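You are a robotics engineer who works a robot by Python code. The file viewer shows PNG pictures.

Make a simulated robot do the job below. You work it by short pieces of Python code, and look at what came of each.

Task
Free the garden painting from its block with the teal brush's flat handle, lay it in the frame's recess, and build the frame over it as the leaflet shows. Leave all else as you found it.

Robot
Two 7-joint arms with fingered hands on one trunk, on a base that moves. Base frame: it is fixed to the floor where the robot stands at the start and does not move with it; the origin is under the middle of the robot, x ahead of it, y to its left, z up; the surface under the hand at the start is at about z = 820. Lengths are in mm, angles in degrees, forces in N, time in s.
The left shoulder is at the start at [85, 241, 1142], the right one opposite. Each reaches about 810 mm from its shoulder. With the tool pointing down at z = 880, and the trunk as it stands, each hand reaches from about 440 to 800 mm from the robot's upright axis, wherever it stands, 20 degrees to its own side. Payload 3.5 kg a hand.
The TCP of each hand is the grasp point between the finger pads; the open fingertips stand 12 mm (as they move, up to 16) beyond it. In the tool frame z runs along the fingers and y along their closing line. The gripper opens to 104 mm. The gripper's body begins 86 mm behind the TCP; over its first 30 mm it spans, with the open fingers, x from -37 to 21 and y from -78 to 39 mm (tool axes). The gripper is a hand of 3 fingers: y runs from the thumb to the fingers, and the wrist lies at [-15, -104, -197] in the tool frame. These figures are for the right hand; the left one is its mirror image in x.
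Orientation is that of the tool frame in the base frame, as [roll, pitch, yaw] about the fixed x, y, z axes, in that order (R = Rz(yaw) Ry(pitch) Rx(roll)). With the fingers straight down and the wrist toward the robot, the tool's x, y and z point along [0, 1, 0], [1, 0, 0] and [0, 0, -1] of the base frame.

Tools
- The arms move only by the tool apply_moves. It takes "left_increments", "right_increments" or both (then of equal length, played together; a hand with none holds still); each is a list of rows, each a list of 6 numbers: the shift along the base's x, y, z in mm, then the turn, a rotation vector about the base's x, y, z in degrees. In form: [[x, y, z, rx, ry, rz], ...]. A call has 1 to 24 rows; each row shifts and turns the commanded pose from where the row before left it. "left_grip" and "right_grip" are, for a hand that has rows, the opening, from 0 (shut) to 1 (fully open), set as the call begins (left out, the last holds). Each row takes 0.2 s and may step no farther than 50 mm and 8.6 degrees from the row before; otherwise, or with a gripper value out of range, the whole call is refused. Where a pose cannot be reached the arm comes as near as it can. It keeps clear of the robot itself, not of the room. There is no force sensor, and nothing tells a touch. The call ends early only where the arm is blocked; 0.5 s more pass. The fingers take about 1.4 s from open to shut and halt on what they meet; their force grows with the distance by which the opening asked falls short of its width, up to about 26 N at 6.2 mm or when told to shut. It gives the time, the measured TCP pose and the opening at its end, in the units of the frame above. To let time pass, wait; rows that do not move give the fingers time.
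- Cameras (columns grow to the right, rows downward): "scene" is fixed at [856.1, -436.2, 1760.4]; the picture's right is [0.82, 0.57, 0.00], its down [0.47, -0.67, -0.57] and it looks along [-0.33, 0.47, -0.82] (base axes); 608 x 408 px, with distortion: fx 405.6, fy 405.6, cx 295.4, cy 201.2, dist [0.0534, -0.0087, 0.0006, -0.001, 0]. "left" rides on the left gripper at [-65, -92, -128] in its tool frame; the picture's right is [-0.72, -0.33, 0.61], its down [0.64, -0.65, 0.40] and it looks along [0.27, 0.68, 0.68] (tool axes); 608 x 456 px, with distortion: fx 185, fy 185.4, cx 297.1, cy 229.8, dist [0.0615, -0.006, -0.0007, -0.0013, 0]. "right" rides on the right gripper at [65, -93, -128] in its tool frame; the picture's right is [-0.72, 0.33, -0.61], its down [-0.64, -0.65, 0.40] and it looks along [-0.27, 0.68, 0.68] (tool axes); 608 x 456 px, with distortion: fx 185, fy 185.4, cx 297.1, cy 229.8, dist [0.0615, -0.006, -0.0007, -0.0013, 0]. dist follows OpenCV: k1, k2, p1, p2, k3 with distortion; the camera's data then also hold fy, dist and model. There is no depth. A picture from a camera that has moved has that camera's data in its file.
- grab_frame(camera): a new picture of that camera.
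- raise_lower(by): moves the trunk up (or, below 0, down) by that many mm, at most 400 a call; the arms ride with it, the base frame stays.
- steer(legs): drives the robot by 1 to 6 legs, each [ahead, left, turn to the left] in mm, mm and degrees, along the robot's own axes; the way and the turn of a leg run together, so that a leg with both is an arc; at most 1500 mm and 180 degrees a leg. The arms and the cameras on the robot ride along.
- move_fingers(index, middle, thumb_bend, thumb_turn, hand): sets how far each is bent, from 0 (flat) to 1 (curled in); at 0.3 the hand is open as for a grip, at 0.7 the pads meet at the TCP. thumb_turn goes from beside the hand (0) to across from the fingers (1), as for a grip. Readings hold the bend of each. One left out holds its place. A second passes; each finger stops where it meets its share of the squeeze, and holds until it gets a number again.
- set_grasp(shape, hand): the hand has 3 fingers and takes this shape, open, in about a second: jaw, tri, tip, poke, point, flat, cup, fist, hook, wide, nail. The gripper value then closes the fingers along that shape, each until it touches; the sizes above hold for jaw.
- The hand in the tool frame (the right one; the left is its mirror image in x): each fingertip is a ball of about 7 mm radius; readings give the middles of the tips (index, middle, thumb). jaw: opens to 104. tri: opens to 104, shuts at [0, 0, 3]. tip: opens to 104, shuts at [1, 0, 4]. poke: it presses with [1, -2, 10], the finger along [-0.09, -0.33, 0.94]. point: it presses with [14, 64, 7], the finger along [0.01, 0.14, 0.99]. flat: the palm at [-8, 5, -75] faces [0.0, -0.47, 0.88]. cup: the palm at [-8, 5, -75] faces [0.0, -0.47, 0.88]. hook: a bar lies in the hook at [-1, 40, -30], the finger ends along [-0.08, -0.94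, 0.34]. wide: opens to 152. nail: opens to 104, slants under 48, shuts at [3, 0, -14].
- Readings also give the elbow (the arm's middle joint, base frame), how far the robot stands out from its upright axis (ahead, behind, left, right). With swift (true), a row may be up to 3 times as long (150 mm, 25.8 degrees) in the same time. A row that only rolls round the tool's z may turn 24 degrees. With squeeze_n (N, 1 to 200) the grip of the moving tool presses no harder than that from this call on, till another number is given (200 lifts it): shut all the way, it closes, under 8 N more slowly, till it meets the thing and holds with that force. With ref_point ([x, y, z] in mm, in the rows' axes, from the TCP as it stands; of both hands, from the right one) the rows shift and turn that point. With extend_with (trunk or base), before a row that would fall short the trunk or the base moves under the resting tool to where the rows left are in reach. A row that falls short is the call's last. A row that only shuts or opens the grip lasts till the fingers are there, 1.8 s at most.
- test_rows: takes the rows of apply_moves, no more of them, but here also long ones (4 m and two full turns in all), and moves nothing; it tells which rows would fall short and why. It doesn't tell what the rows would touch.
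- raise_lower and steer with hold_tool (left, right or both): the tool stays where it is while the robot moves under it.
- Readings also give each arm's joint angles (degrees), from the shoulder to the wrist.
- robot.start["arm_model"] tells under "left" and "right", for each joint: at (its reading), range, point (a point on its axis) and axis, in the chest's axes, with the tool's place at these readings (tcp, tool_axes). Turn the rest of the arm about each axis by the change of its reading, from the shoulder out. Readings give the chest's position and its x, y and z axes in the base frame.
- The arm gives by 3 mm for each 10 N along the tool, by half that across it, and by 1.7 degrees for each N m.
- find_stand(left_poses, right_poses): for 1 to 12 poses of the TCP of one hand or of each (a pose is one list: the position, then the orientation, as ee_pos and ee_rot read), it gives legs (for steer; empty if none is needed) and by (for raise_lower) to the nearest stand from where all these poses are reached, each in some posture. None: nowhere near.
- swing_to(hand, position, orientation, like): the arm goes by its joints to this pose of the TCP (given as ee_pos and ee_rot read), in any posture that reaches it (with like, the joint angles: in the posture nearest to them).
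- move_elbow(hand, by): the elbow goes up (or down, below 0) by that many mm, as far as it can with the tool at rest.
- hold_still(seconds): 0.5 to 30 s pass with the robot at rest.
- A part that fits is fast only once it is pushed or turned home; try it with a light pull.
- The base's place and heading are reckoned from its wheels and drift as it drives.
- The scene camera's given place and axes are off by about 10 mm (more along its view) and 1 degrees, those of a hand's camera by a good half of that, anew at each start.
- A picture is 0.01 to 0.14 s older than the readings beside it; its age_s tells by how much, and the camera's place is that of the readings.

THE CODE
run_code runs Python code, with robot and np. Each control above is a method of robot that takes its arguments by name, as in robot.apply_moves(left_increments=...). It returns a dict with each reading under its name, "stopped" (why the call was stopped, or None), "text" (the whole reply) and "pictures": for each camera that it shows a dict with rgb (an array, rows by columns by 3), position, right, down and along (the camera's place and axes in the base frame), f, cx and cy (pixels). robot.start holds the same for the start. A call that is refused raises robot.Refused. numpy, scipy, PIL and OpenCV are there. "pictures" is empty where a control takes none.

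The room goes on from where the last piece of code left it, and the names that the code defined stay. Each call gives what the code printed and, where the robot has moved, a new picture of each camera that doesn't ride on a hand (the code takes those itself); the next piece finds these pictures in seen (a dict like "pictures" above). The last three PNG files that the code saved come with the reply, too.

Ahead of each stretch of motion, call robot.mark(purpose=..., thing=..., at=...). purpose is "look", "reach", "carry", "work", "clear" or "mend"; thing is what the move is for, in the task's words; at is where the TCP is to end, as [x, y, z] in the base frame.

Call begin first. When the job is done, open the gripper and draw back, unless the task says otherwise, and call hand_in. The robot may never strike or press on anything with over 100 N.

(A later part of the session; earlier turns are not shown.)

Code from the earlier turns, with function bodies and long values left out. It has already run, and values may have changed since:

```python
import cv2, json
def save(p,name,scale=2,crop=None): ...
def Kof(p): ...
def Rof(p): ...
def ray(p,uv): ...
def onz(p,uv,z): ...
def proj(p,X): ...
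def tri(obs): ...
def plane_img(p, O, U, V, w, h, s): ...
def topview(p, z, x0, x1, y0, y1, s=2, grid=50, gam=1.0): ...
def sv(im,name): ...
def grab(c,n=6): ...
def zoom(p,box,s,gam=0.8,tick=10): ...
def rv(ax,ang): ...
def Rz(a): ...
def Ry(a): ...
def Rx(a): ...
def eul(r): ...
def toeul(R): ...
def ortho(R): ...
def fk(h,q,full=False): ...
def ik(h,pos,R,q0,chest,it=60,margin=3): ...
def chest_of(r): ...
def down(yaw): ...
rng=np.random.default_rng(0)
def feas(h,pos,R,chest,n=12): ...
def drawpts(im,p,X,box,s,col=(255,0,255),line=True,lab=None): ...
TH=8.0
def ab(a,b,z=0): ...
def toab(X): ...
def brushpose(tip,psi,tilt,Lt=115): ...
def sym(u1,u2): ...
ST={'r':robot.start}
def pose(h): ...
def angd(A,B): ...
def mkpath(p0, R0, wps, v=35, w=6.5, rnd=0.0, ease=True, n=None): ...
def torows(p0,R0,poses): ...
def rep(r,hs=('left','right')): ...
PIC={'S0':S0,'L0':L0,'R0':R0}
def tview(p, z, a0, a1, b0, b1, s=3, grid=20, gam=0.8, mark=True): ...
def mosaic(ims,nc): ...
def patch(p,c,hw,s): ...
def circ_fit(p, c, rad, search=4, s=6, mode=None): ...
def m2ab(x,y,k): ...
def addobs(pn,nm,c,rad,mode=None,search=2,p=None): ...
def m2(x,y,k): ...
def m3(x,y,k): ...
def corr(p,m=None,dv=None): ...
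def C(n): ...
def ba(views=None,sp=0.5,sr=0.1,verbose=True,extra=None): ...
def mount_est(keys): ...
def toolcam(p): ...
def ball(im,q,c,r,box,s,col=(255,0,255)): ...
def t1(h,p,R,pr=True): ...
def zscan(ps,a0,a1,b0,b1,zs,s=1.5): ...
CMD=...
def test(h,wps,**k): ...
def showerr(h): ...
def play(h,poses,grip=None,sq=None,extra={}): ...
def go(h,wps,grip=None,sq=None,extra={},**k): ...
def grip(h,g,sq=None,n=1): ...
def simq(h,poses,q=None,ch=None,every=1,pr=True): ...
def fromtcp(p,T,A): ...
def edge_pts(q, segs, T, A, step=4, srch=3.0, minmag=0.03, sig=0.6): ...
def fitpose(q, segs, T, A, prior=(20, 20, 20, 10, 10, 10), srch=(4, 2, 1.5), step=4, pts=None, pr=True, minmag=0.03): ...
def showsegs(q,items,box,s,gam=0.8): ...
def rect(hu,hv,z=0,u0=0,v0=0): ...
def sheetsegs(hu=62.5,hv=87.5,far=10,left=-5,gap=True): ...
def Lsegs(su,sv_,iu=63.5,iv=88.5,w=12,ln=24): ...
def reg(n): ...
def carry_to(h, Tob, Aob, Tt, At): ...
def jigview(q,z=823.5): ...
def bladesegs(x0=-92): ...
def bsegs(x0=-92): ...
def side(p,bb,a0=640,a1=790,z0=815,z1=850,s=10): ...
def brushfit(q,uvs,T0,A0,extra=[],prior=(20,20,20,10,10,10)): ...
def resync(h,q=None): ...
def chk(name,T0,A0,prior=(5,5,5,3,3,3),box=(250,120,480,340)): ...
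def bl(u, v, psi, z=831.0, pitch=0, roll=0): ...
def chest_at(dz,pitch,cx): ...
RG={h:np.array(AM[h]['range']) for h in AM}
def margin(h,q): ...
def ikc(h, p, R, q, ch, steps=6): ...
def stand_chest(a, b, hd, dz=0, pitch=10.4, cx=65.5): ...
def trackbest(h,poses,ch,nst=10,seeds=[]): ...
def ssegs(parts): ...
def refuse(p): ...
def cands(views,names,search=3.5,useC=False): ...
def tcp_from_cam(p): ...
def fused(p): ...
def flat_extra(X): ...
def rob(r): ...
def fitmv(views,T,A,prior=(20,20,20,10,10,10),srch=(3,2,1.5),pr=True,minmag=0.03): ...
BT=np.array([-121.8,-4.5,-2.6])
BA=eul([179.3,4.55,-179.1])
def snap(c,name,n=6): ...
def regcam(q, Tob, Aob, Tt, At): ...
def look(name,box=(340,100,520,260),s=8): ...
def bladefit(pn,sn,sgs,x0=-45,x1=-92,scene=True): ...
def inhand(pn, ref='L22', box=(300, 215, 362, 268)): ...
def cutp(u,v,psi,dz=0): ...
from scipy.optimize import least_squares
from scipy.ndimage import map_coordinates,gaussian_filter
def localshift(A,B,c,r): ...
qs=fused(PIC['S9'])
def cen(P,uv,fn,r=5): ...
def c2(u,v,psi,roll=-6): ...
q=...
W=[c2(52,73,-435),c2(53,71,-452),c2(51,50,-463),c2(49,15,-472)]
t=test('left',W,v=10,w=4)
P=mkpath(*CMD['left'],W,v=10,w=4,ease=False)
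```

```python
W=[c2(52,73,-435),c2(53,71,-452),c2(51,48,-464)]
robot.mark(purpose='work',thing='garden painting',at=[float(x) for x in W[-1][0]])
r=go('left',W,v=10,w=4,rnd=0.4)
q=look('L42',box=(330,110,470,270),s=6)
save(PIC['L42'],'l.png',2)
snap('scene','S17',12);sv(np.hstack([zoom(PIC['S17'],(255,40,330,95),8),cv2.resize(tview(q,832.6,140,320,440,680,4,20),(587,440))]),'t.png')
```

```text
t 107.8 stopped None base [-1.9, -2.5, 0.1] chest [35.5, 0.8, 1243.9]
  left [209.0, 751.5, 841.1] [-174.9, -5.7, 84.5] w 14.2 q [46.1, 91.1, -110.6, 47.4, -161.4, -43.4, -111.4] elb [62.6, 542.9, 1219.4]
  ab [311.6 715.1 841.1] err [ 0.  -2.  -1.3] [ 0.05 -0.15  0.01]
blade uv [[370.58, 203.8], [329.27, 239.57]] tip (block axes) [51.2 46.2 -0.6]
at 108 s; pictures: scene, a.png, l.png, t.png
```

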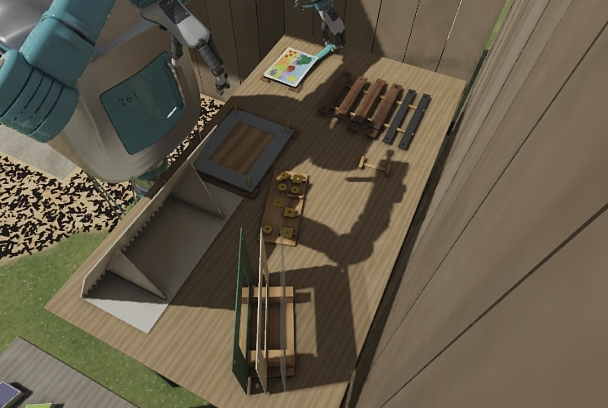

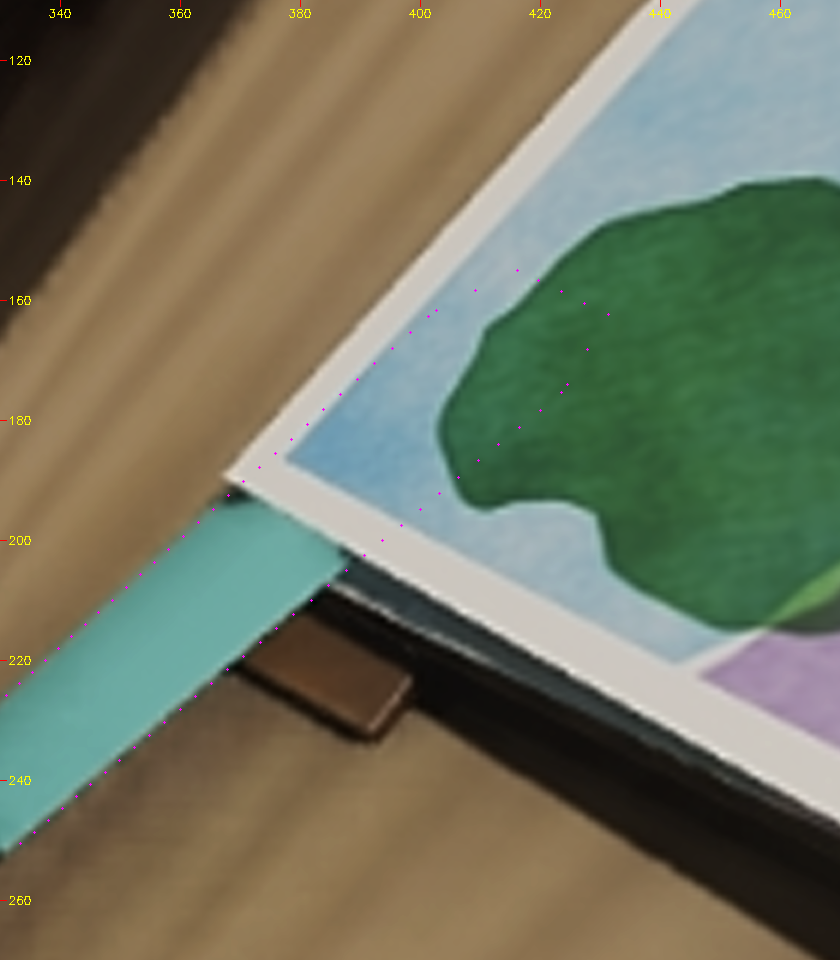

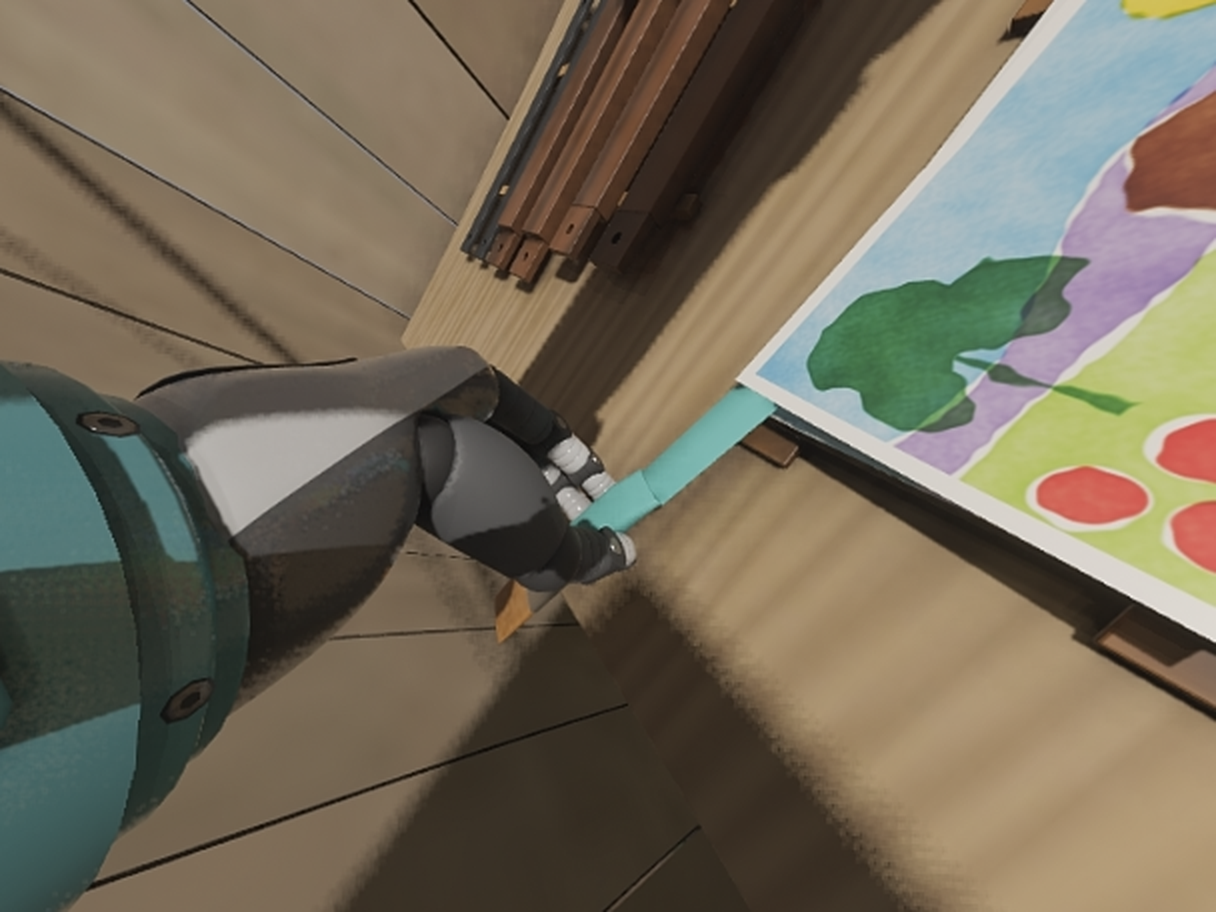

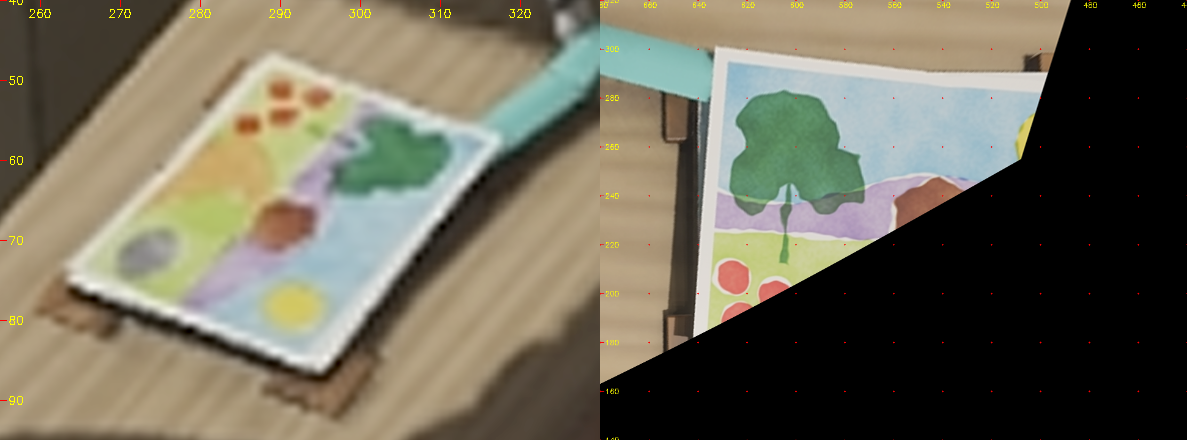

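```python
def lshift(A,B,c,r,x0):
    yy,xx=np.mgrid[c[1]-r:c[1]+r+1,c[0]-r:c[0]+r+1].astype(float)
    A=gaussian_filter(A.astype(float),(0.6,0.6,0));B=gaussian_filter(B.astype(float),(0.6,0.6,0))
    def f(x): return np.concatenate([(map_coordinates(B[...,k],[yy+x[1],xx+x[0]],order=3)*x[2]-map_coordinates(A[...,k],[yy,xx],order=3)).ravel() for k in range(3)])
    s=least_squares(f,[x0[0]+.01,x0[1]+.01,1]);return s.x,np.sqrt(np.mean(s.fun**2))
for nm,uv,r,x0 in [('flow',(289,54),3,(1.5,-.5)),('tree',(303,61),3,(1,0)),('house',(291,68),4,(0,0)),('sun',(293,78),3,(-1,0)),('stone',(274,73),3,(-.5,-.7))]:
    x,e=lshift(PIC['S8']['rgb'],PIC['S17']['rgb'],uv,r,x0);uv=np.array(uv,float)
    print(nm,np.round(x,2),round(e,1),np.round(toab(onz(qs,uv,832.6)),1),np.round(toab(onz(qs,uv+x[:2],832.6))-toab(onz(qs,uv,832.6)),1))
q=fused(PIC['L42']);sv(tview(q,832.6,200,320,480,660,6,20),'a.png')
sv(zoom(PIC['S17'],(258,42,325,92),17,gam=1.0),'b.png')
```

```text
flow [ 1.39 -0.48  1.  ] 7.1 [[190.3 611.6 832.6]] [[3.2 4.9 0. ]]
tree [0.58 0.34 0.96] 5.0 [[253.8 598.9 832.6]] [[ 2.7 -0.8  0. ]]
house [-0.27  0.03  1.  ] 2.9 [[233.3 543.9 832.6]] [[-0.8 -0.6  0. ]]
sun [-1.47 -0.06  1.  ] 1.3 [[264.2 498.7 832.6]] [[-4.7 -2.1  0. ]]
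stone [-0.73 -0.84  1.  ] 2.0 [[192.8 491.8 832.6]] [[-4.5  2.8  0. ]]
at 108 s; pictures: a.png, b.png
```

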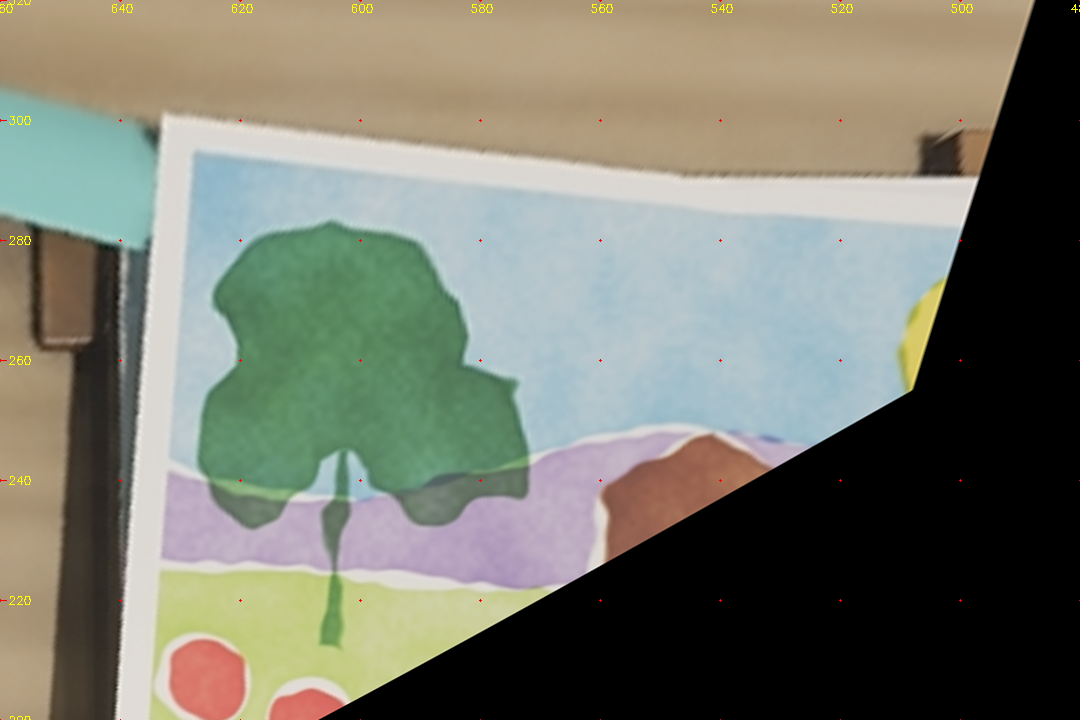

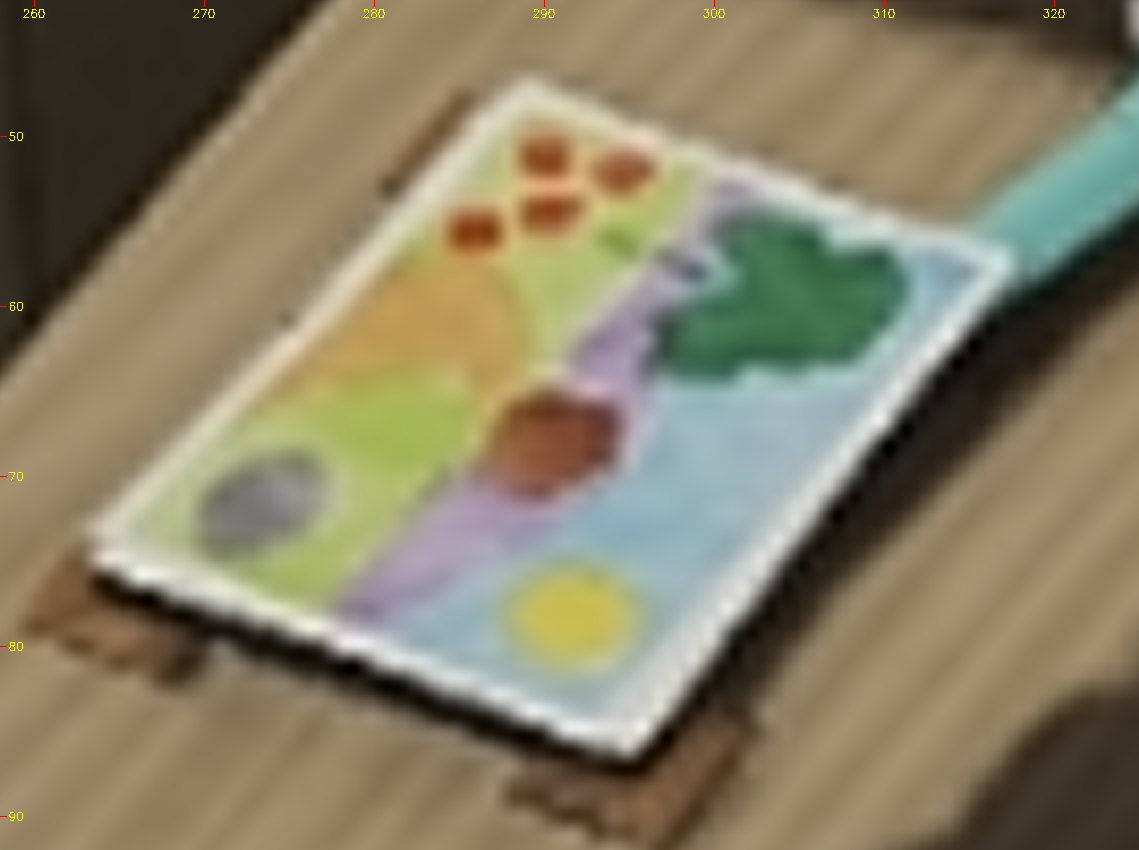

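```python
def brush_pose(tip_a,tip_b,z,psi,pitch=0,roll=0):
    Ab=Rz(TH+psi)@Ry(pitch)@Rx(roll);R=Ab@BA.T
    return ab(tip_a,tip_b,z)-R@BT,R
def chest_at(dz,a=None):
    # chest pose for a trunk height dz (0 = start), from the two heights seen so far
    x=65.3-0.305*dz;pit=10.42-0.048*dz
    return (np.array([x,0,1145.2+dz]),Ry(pit))
def allsol(h,p,R,ch,n=60,mg=2):
    S=[]
    for i in range(n):
        q,e=ik(h,p,R,rng.uniform(RG[h][:,0],RG[h][:,1]),ch,50,mg)
        if e<2e-3 and not any(np.abs(q-s).max()<15 for s in S): S.append(q)
    return sorted(S,key=lambda q:q[0])
for tip in (530,550):
  Pr=brush_pose(tip,246,832,-172)
  print('tip',tip,np.round(toab(Pr[0])))
  for dz in (0,-60):
    ch=chest_at(dz);print(' dz',dz)
    for q in allsol('left',*Pr,ch):
        T,A,pp,ax=fk('left',q,True);print('    ',np.round(q).astype(int),'elb',np.round(toab(ch[0]+ch[1]@pp[3])))
```

```text
tip 530 [651. 260. 839.]
 dz 0
     [  61   26   -1   53 -125   97   98] elb [361. 323. 989.]
     [ 61  29  -8  53  63 -94 -80] elb [358. 337. 995.]
     [  62   17   18   53   35 -104  -89] elb [370. 287. 985.]
     [  63   35  -22   53 -105   88  102] elb [ 355.  359. 1008.]
     [ 65  38 -30  53  82 -84 -77] elb [ 354.  369. 1017.]
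     [ 71  44 -50  53 -83  77 103] elb [ 355.  387. 1042.]
     [ 72  44 -52  53  99 -76 -77] elb [ 355.  388. 1045.]
     [ 80  47 -73  53 -66  69 101] elb [ 358.  397. 1072.]
     [ 81  47 -75  53 115 -68 -80] elb [ 358.  398. 1075.]
     [  89   -3   92   53  -49 -100 -125] elb [ 413.  200. 1082.]
     [ 91  48 -96  53 -49  62  96] elb [ 364.  398. 1102.]
     [ 93  -2 100  53 123  97  52] elb [ 416.  201. 1097.]
     [ 100   46 -117   53  148  -57  -90] elb [ 371.  392. 1128.]
     [ 105   44 -128   53  -22   55   85] elb [ 376.  385. 1142.]
     [105   3 129  53  94  83  48] elb [ 421.  224. 1148.]
     [ 110    9  144   53 -101  -75 -132] elb [ 419.  247. 1169.]
 dz -60
     [-64 128  57  65 146 -57 -83] elb [ 369.  415. 1110.]
     [-61 129  51  65 -29  56  94] elb [ 370.  412. 1118.]
     [-52 138  26  65  -4  53  81] elb [ 382.  384. 1156.]
     [-49 145  12  65  14  54  71] elb [ 391.  358. 1174.]
     [  63   30   -3   65   62 -104  -72] elb [374. 341. 935.]
     [  64   21   11   65 -133  111  103] elb [383. 306. 926.]
     [  64   35  -13   65 -109   98  111] elb [369. 363. 946.]
     [ 66  40 -22  65  79 -93 -68] elb [365. 379. 958.]
     [ 72  47 -40  65  93 -84 -67] elb [361. 404. 987.]
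     [ 75  49 -47  65 -83  81 112] elb [360. 410. 997.]
     [ 94  -7  83  65 134 111  55] elb [ 431.  173. 1035.]
     [ 98  55 -90  65 -57  66 106] elb [ 361.  425. 1062.]
     [ 104   -7  101   65  -65 -102 -132] elb [ 435.  175. 1080.]
     [ 110   54 -111   65  137  -60  -79] elb [ 365.  421. 1093.]
     [110  -5 112  65 105  96  46] elb [ 435.  183. 1106.]
     [121   2 135  65  84  82  45] elb [ 429.  216. 1154.]
     [ 125   46 -144   65  -15   54   87] elb [ 376.  397. 1141.]
tip 550 [671. 260. 839.]
 dz 0
     [ 68  22   5  41  45 -96 -89] elb [ 381.  304. 1015.]
     [  68   20    9   41 -138   97   90] elb [ 383.  300. 1014.]
     [ 69  31 -22  41  72 -88 -84] elb [ 375.  337. 1028.]
     [  69   31  -23   41 -107   87   96] elb [ 375.  339. 1028.]
     [ 73  37 -43  41  90 -81 -83] elb [ 374.  356. 1045.]
     [ 77  39 -55  41 -80  77  97] elb [ 375.  362. 1056.]
     [ 79   5  63  41 162 101  70] elb [ 405.  238. 1046.]
     [  80    5   65   41  -20 -101 -111] elb [ 406.  237. 1049.]
     [ 85  41 -80  41 120 -70 -86] elb [ 378.  370. 1081.]
     [ 87  42 -84  41 -56  69  94] elb [ 378.  370. 1086.]
     [  91    3   97   41  -54  -94 -121] elb [ 416.  229. 1090.]
     [ 92  42 -98  41 135 -66 -89] elb [ 381.  370. 1100.]
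     [ 92   3 100  41 123  93  58] elb [ 417.  229. 1094.]
     [  93   41 -101   41  -42   65   90] elb [ 382.  369. 1103.]
     [ 100    6  121   41  -79  -85 -125] elb [ 420.  239. 1122.]
     [100   6 123  41 100  85  55] elb [ 420.  240. 1123.]
     [ 101   38 -128   41  -18   61   82] elb [ 390.  359. 1128.]
     [ 104   10  138   41  -96  -78 -125] elb [ 419.  254. 1140.]
     [106  12 145  41  77  76  55] elb [ 418.  262. 1146.]
 dz -60
     [-64 134  51  56 -25  60  91] elb [ 386.  391. 1113.]
     [-64 134  51  56 155 -60 -89] elb [ 386.  392. 1113.]
     [-55 144  21  56   6  58  76] elb [ 398.  358. 1149.]
     [  69   23    6   56   49 -106  -79] elb [394. 311. 948.]
     [  70   33  -14   56 -111   98  106] elb [384. 349. 961.]
     [ 70  35 -19  56  73 -95 -73] elb [383. 357. 966.]
     [  71   14   23   56 -152  113   92] elb [404. 273. 949.]
     [ 73  40 -31  56 -97  90 108] elb [379. 374. 981.]
     [ 74  41 -34  56  86 -88 -72] elb [379. 378. 985.]
     [ 82  47 -55  56 -79  80 108] elb [ 376.  395. 1014.]
     [ 82  47 -56  56 102 -80 -72] elb [ 376.  396. 1015.]
     [ 91  49 -75  56 115 -73 -74] elb [ 376.  403. 1040.]
     [  91   -3   75   56  -36 -111 -117] elb [ 432.  197. 1022.]
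     [ 97  50 -87  56 -57  69 103] elb [ 377.  405. 1057.]
     [ 99  50 -91  56 126 -68 -77] elb [ 378.  405. 1062.]
     [ 103   -3   99   56  -62 -101 -126] elb [ 437.  193. 1072.]
     [110  -1 114  56 104  94  51] elb [ 437.  202. 1102.]
     [ 113   47 -122   56  -31   61   94] elb [ 384.  396. 1104.]
     [ 119   44 -136   56  162  -59  -92] elb [ 388.  385. 1123.]
     [122   9 145  56  73  77  51] elb [ 429.  247. 1152.]
at 108 s; pictures: none, as the robot has not moved
```

```python
W=[bl(22,42,-452,833.6,1,0),bl(2,34,-436,833.6,1,0)]
W2=[bl(2,34,-436,846,1,0),bl(2,66,-436,846,1,0)]
t=test('left',W+W2,v=9,w=4)
if 'every row' in t['text']:
    robot.mark(purpose='work',thing='garden painting',at=[float(x) for x in W2[-1][0]])
    r=go('left',W+W2,v=9,w=4,rnd=0.3)
    q=look('L43',box=(330,110,470,270),s=6)
    save(PIC['L43'],'l.png',2)
    snap('scene','S18',12);sv(np.hstack([zoom(PIC['S18'],(255,35,335,95),8),cv2.resize(tview(q,832.6,140,320,460,700,4,20),(640,480))]),'t.png')
```

```text
19 every row is in reach
t 112.1 stopped None base [-1.9, -2.5, 0.1] chest [35.6, 0.8, 1243.8]
  left [97.2, 756.1, 854.9] [179.0, -5.5, 113.1] w 15.1 q [48.0, 104.9, -127.5, 69.0, -117.2, -34.0, -132.8] elb [5.3, 536.7, 1270.4]
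  ab [201.5 735.2 854.9] err [-1.5 -1.3 -0.3] [ 0.02 -0.21  0.12]
blade uv [[371.09, 204.3], [329.69, 240.15]] tip (block axes) [ 1.3 64.5 13.1]
at 112 s; pictures: scene, a.png, l.png, t.png
```

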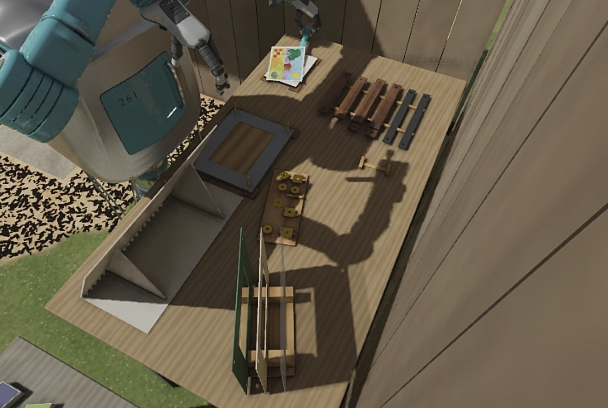

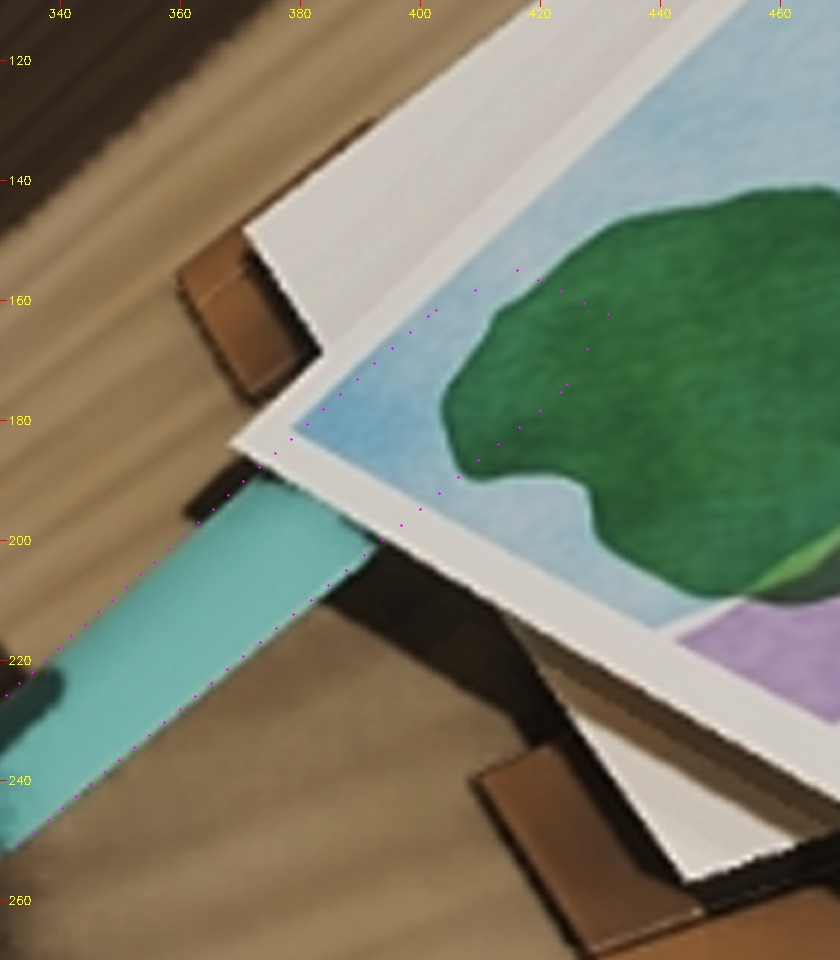

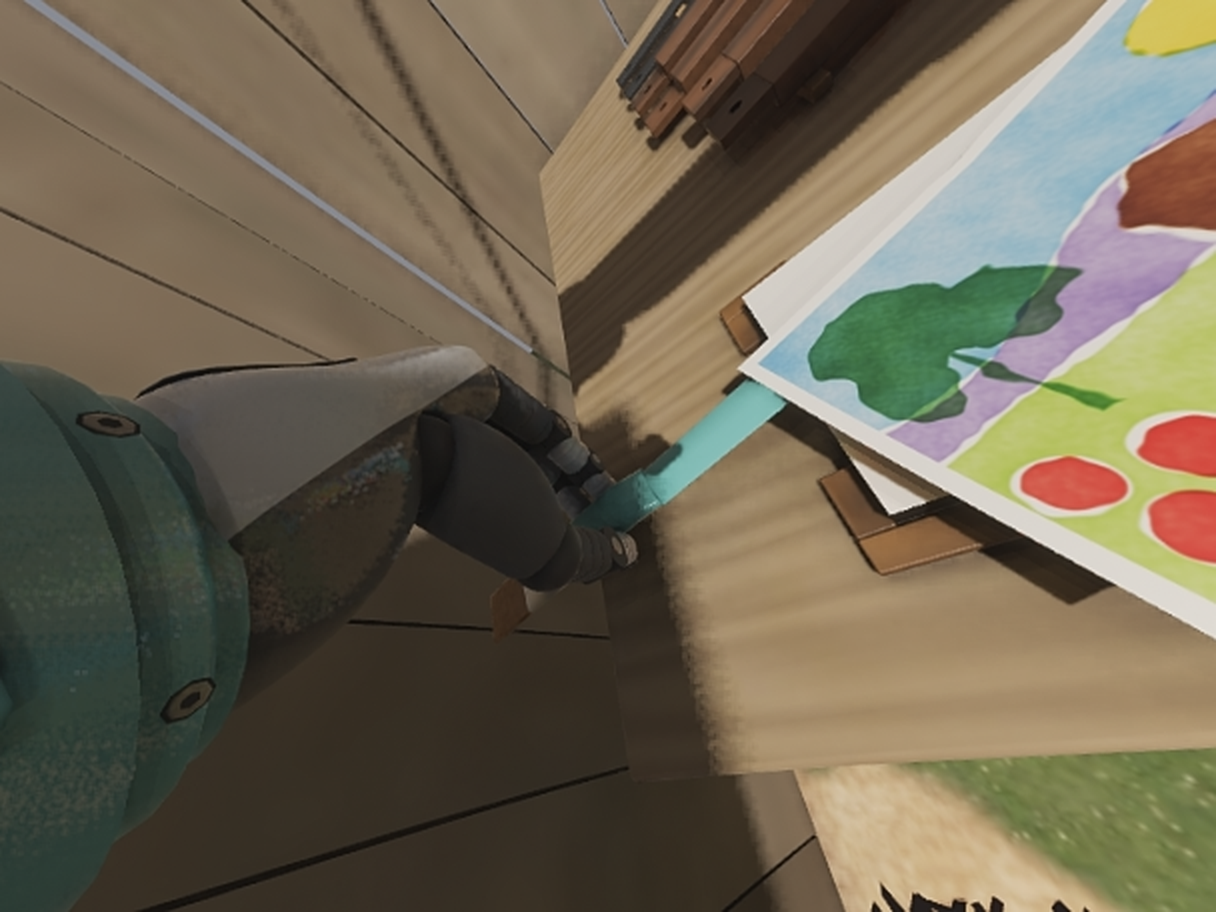

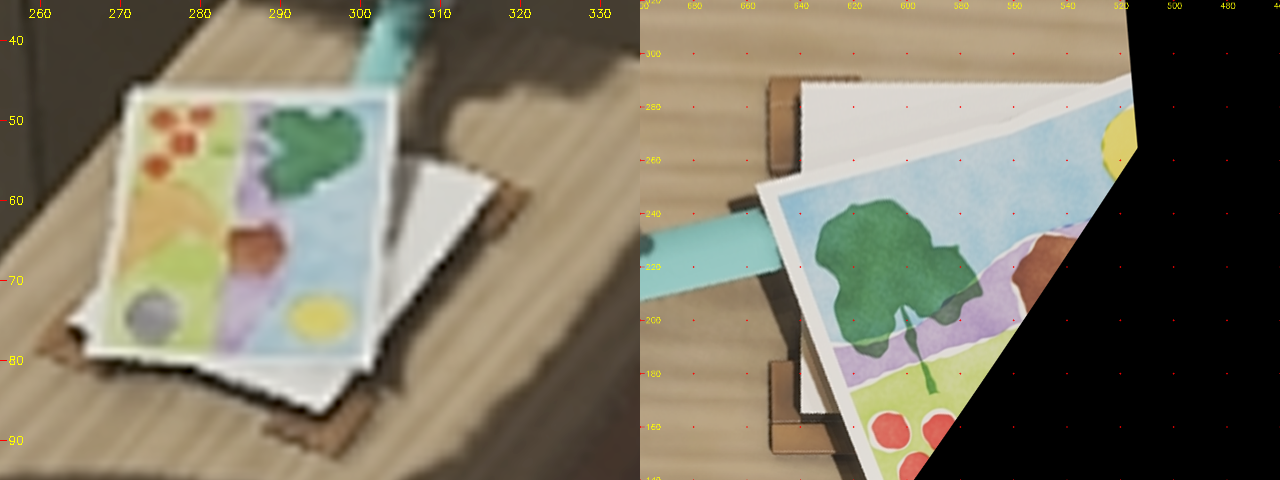

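```python
W=[bl(13,104,-432,845,1,0),bl(13,104,-432,831,1,0)]
W2=[bl(52,106,-432,831,1,0)]
t=test('left',W+W2,v=9,w=4)
if 'every row' in t['text']:
    robot.mark(purpose='work',thing='garden painting',at=[float(x) for x in W[-1][0]])
    r=go('left',W,v=9,w=4,rnd=0.3)
    q=look('L44',box=(330,110,470,270),s=6)
    save(PIC['L44'],'l.png',2)
    snap('scene','S19',12);sv(np.hstack([zoom(PIC['S19'],(255,30,335,90),8),cv2.resize(tview(q,832.6,140,320,490,730,4,20),(640,480))]),'t.png')
```

```text
12 every row is in reach
t 114.2 stopped None base [-1.9, -2.5, 0.1] chest [34.7, 1.3, 1244.8]
  left [95.9, 791.1, 839.9] [179.0, -5.4, 116.8] w 15.1 q [35.7, 93.2, -129.8, 53.4, -105.8, -42.6, -124.8] elb [44.0, 543.0, 1230.3]
  ab [205.1 770.1 839.9] err [-0.8 -2.3 -0.3] [-0.06 -0.24 -0.18]
blade uv [[370.85, 204.06], [329.55, 239.97]] tip (block axes) [ 12.9 102.   -1.5]
at 114 s; pictures: scene, a.png, l.png, t.png
```

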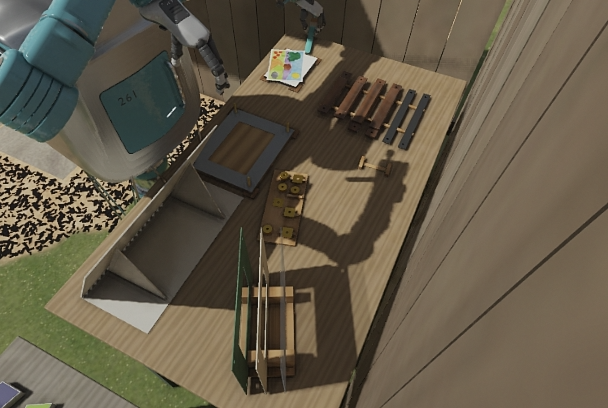

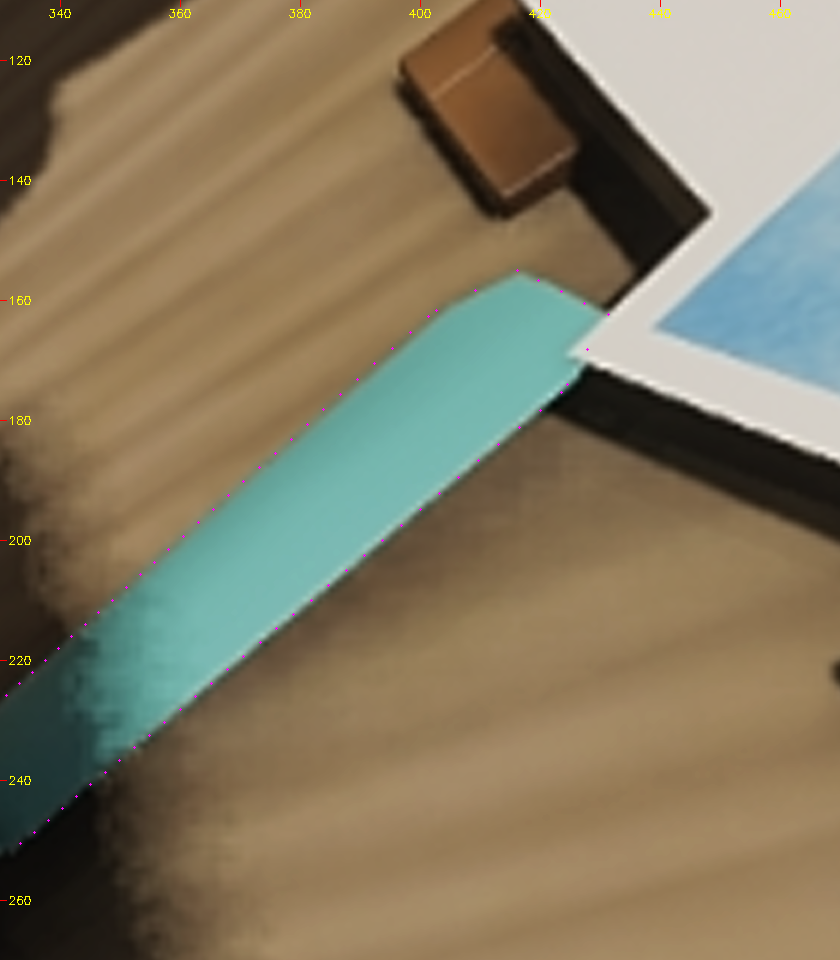

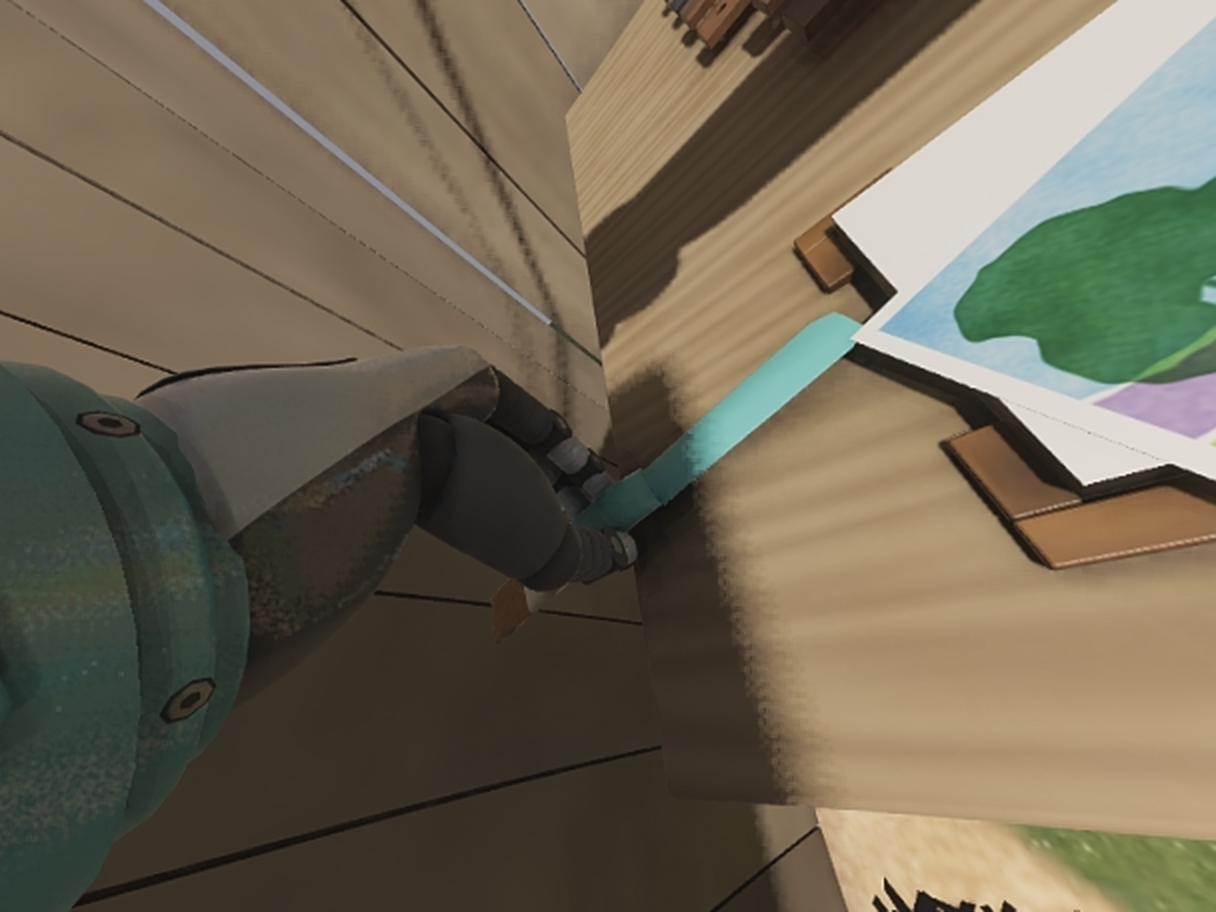

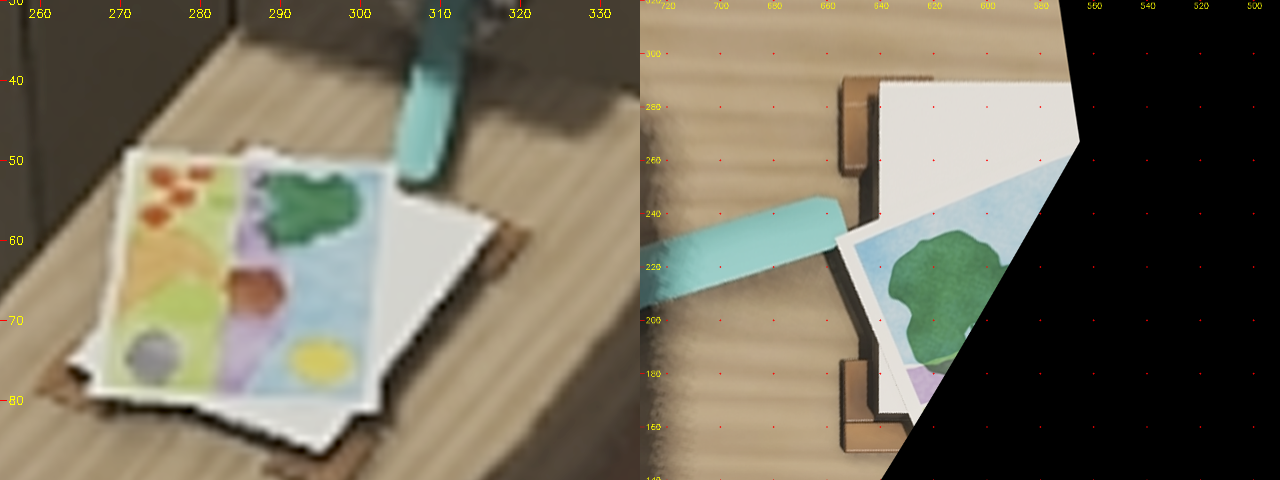

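```python
q=fused(PIC['L44']);qs=fused(PIC['S19'])
for nm,uv in dict(NL=(271,48.5),FL=(304.5,50.8),FR=(302.3,81.5),NR=(266.3,79.4)).items(): print(nm,np.round(toab(onz(qs,np.array(uv,float),832.6)),1))
def scoop(a,b,z,head,pitch,roll=0):
    # fingers below, thumb on top; tool z points along 'head' (table axes), pitched down by 'pitch'
    R0=np.array([[0,0,1],[1,0,0],[0,1,0]],float)  # placeholder
    zt=np.array([1,0,0.]);yt=np.array([0,0,-1.]);xt=np.cross(yt,zt)
    return ab(a,b,z),Rz(TH+head)@Ry(pitch)@Rx(roll)@np.stack([xt,yt,zt],1)
def show(h,P,ch,n=50):
    for q in allsol(h,*P,ch,n):
        T,A,pp,ax=fk(h,q,True);print('    ',np.round(q).astype(int),'elb',np.round(toab(ch[0]+ch[1]@pp[3])))
for nm,P,dz in [('pinch',scoop(138,601,836,-67,25),0),('lay',scoop(226,220,852,-90,25),100),('block',(ab(228,552,829),down(TH)),0)]:
    print(nm,dz);show('left',P,chest_at(dz),40)
```

```text
NL [[116.3 609.7 832.6]]
FL [[232.4 654.8 832.6]]
FR [[301.2 497.1 832.6]]
NR [[185.4 449.3 832.6]]
pinch 0
     [ -63   42   71   69  -76   95 -127] elb [ -46.  473. 1075.]
     [-62 105 -72  69  63  86 165] elb [ 209.  515. 1148.]
     [ -51   39   78   69   90 -105   54] elb [ -38.  462. 1033.]
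     [-28 103 -92  69  50  79 170] elb [ 184.  520. 1175.]
     [  18  107 -118   69 -151  -71    0] elb [ 138.  523. 1202.]
     [  42  112 -126   69   12   67 -170] elb [  97.  521. 1210.]
     [  60   63  128   69  -84 -110  -19] elb [ 232.  493. 1054.]
     [  66  120 -128   69  -14   67 -154] elb [  39.  513. 1201.]
     [ 77  68 126  69  84 101 161] elb [ 232.  502. 1090.]
     [  80  125 -125   69  -31   71 -145] elb [   5.  505. 1181.]
     [ 81  70 124  69 -99 -99 -19] elb [ 230.  505. 1100.]
     [  93  131 -120   69  132  -78   44] elb [ -25.  494. 1149.]
     [ 112  137 -112   69  -71   91 -128] elb [ -45.  477. 1090.]
     [ 124   76  105   69 -119  -85  -14] elb [ 205.  516. 1154.]
     [131  76 101  69  58  83 167] elb [ 200.  517. 1159.]
     [ 137  142  -97   69   80 -112   54] elb [ -26.  457. 1007.]
     [ 168   76   78   69 -136  -76   -7] elb [ 171.  521. 1186.]
lay 100
     [-57 115 -15 135 154  11  59] elb [ 243.  489. 1273.]
     [ -54  110  -15  135   -3  -10 -146] elb [ 224.  500. 1269.]
     [-51  48  17 135  67 -65 113] elb [ -27.  478. 1111.]
     [ -50  106  -17  135   19  -11 -170] elb [ 206.  509. 1264.]
     [ -49   45   17  135 -114   68  -69] elb [ -35.  468. 1100.]
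     [ -39   21   24  135 -120   92  -81] elb [ -68.  374. 1026.]
     [ -33   98  -29  135 -131   16  -24] elb [ 166.  523. 1249.]
     [-31  97 -30 135  51 -17 154] elb [ 164.  524. 1248.]
     [ -31    7   31  135   53 -106   90] elb [-62. 306. 991.]
     [ -15   95  -45  135 -125   19  -32] elb [ 151.  527. 1242.]
     [   6   94  -66  135 -122   21  -35] elb [ 142.  529. 1238.]
     [  48   94 -105  135   60  -24  141] elb [ 130.  530. 1232.]
     [  49   94 -107  135 -120   24  -39] elb [ 129.  530. 1232.]
     [ 74 -17 131 135 -56 -99 -33] elb [ 343.  125. 1120.]
     [ 77 -15 133 135 122  96 145] elb [ 351.  134. 1130.]
     [ 90   0 145 135 -64 -78 -45] elb [ 384.  203. 1189.]
     [  90   96 -145  135 -116   28  -44] elb [ 110.  532. 1222.]
     [154  84 145 135  52 -18 152] elb [ 158.  525. 1246.]
block 0
     [-63  25  70 115  92 -54 -36] elb [-107.  412. 1058.]
     [-61  24  71 115 -89  56 144] elb [-106.  408. 1048.]
     [ -33  126  -80  115  -83  -71 -165] elb [ 261.  470. 1250.]
     [  -8   16   91  115   59 -109  -50] elb [ 46. 346. 873.]
     [ -7 125 -91 115  89  55  14] elb [ 199.  482. 1282.]
     [  -7  125  -91  115  -91  -55 -166] elb [ 198.  482. 1282.]
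     [  -7   16   91  115 -121  109  130] elb [ 49. 346. 872.]
     [  30  128 -105  115 -109  -32 -160] elb [  93.  488. 1293.]
     [  58  134 -113  115 -152  -15 -126] elb [   3.  479. 1263.]
     [  78  141 -115  115  -42   18  117] elb [ -56.  464. 1214.]
     [  81  142 -115  115  131  -20  -58] elb [ -64.  461. 1205.]
     [  88   41  115  115  -56 -112 -150] elb [ 350.  413. 1084.]
     [  89  145 -114  115  -64   26  134] elb [ -83.  451. 1176.]
     [  89  145 -114  115  116  -27  -46] elb [ -83.  451. 1175.]
     [110  47 111 115 111  96  22] elb [ 333.  439. 1161.]
     [ 168   55   91  115  -90  -58 -166] elb [ 211.  481. 1278.]
at 114 s; pictures: none, as the robot has not moved
```

```python
ch=chest_of(ST['r'])
W=[bl(30,106,-432,832,1,0),bl(40,90,-432,900,1,0),brush_pose(300,560,1000,-72)]
t=test('left',W,v=40,w=6)
P=mkpath(*CMD['left'],W,v=40,w=6);o=simq('left',P,pr=False);q0=o[-1][0];print(np.round(q0))
Pt=brush_pose(490,246,1000,-172)
def jline(h,q0,q1,ch,n=9,pts=[]):
    for s in np.linspace(0,1,n):
        T,A=fk(h,q0+(q1-q0)*s);T=ch[0]+ch[1]@T;A=ch[1]@A
        print('     ',np.round(toab(T)),'z-axis',np.round(toab(A[:,2]),2),[np.round(toab(T+A@x)).tolist() for x in pts])
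for like in ([91,48,-96,53,-49,62,96],[81,47,-75,53,115,-68,-80]):
    q1,e=ik('left',*Pt,like,ch);print(np.round(q1),e);jline('left',q0,q1,ch,9,[BT,BT+BA@np.array([-211,0,0])])
```

```text
7 every row is in reach
[  27.  131.  -89.  100. -136.  -16. -109.]
[ 96.  53. -98.  63. -51.  64. 105.] 0.0003619287813330151
      [ 265.  676. 1007.] z-axis [-0.01  0.08 -1.  ] [[300.0, 560.0, 1000.0], [235.0, 761.0, 1000.0]]
      [319. 676. 970.] z-axis [ 0.26 -0.21 -0.94] [[408.0, 605.0, 1013.0], [255.0, 723.0, 927.0]]
      [380. 671. 939.] z-axis [ 0.58 -0.32 -0.75] [[475.0, 677.0, 1015.0], [317.0, 658.0, 876.0]]
      [440. 654. 912.] z-axis [ 0.82 -0.21 -0.53] [[501.0, 735.0, 980.0], [407.0, 590.0, 859.0]]
      [497. 619. 890.] z-axis [ 0.9   0.02 -0.43] [[504.0, 738.0, 917.0], [505.0, 532.0, 869.0]]
      [547. 558. 880.] z-axis [ 0.83  0.23 -0.5 ] [[500.0, 668.0, 859.0], [593.0, 482.0, 894.0]]
      [586. 471. 892.] z-axis [ 0.65  0.29 -0.7 ] [[499.0, 541.0, 844.0], [659.0, 428.0, 922.0]]
      [609. 368. 934.] z-axis [ 0.39  0.19 -0.9 ] [[497.0, 389.0, 893.0], [696.0, 359.0, 955.0]]
      [ 611.  260. 1007.] z-axis [ 0.08 -0.   -1.  ] [[490.0, 246.0, 1000.0], [699.0, 275.0, 1000.0]]
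[ 83.  52. -76.  63. 115. -71. -71.] 0.00036329054315475273
      [ 265.  676. 1007.] z-axis [-0.01  0.08 -1.  ] [[300.0, 560.0, 1000.0], [235.0, 761.0, 1000.0]]
      [ 380.  651. 1019.] z-axis [ 0.47 -0.26 -0.84] [[440.0, 566.0, 1083.0], [339.0, 706.0, 962.0]]
      [ 470.  663. 1063.] z-axis [ 0.87 -0.32 -0.38] [[508.0, 639.0, 1177.0], [451.0, 672.0, 976.0]]
      [ 518.  703. 1094.] z-axis [ 0.99 -0.04  0.1 ] [[506.0, 742.0, 1208.0], [540.0, 669.0, 1014.0]]
      [ 538.  734. 1076.] z-axis [0.86 0.41 0.31] [[472.0, 809.0, 1146.0], [595.0, 681.0, 1033.0]]
      [ 552.  714. 1014.] z-axis [0.6  0.79 0.12] [[453.0, 784.0, 1024.0], [632.0, 672.0, 1012.0]]
      [578. 615. 949.] z-axis [ 0.38  0.86 -0.35] [[465.0, 650.0, 920.0], [664.0, 602.0, 970.0]]
      [605. 449. 936.] z-axis [ 0.23  0.55 -0.8 ] [[488.0, 446.0, 904.0], [693.0, 461.0, 951.0]]
      [ 611.  260. 1007.] z-axis [ 0.08 -0.   -1.  ] [[490.0, 246.0, 1000.0], [699.0, 275.0, 1000.0]]
at 114 s; pictures: scene
```

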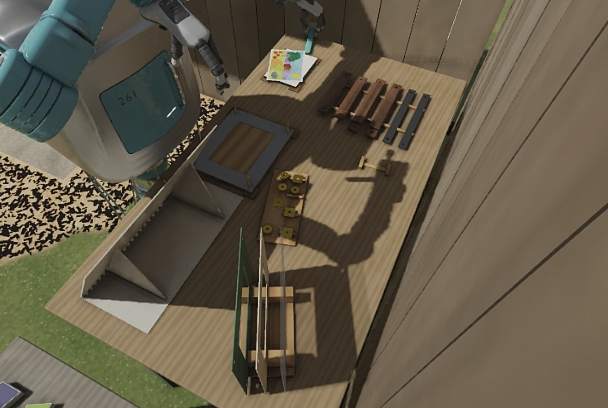

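```python
W=[bl(28,107,-432,832,1,0),bl(36,98,-432,890,1,0),brush_pose(310,540,1055,-76)]
t=test('left',W,v=42,w=6)
if 'every row' in t['text']:
    robot.mark(purpose='carry',thing='teal brush',at=[float(x) for x in brush_pose(545,250,832,-175)[0]])
    r=go('left',W,v=42,w=6,rnd=0.3)
    p=snap('left','L45',8);save(p,'l.png',2);q=fused(p)
    sv(tview(q,832.6,100,320,430,680,4,20),'t.png')
```

```text
9 every row is in reach
t 116.4 stopped None base [-1.9, -2.5, 0.1] chest [34.8, 1.5, 1245.3]
  left [188.4, 691.2, 1059.9] [179.1, -4.7, 113.0] w 15.0 q [15.3, 139.5, -83.3, 102.3, -132.0, -24.3, -107.9] elb [26.1, 459.2, 1450.6]
  ab [ 282.8  658.3 1059.9] err [-0.2 -0.4 -2.2] [ 0.19 -0.08  0.03]
at 116 s; pictures: scene, l.png, t.png
```

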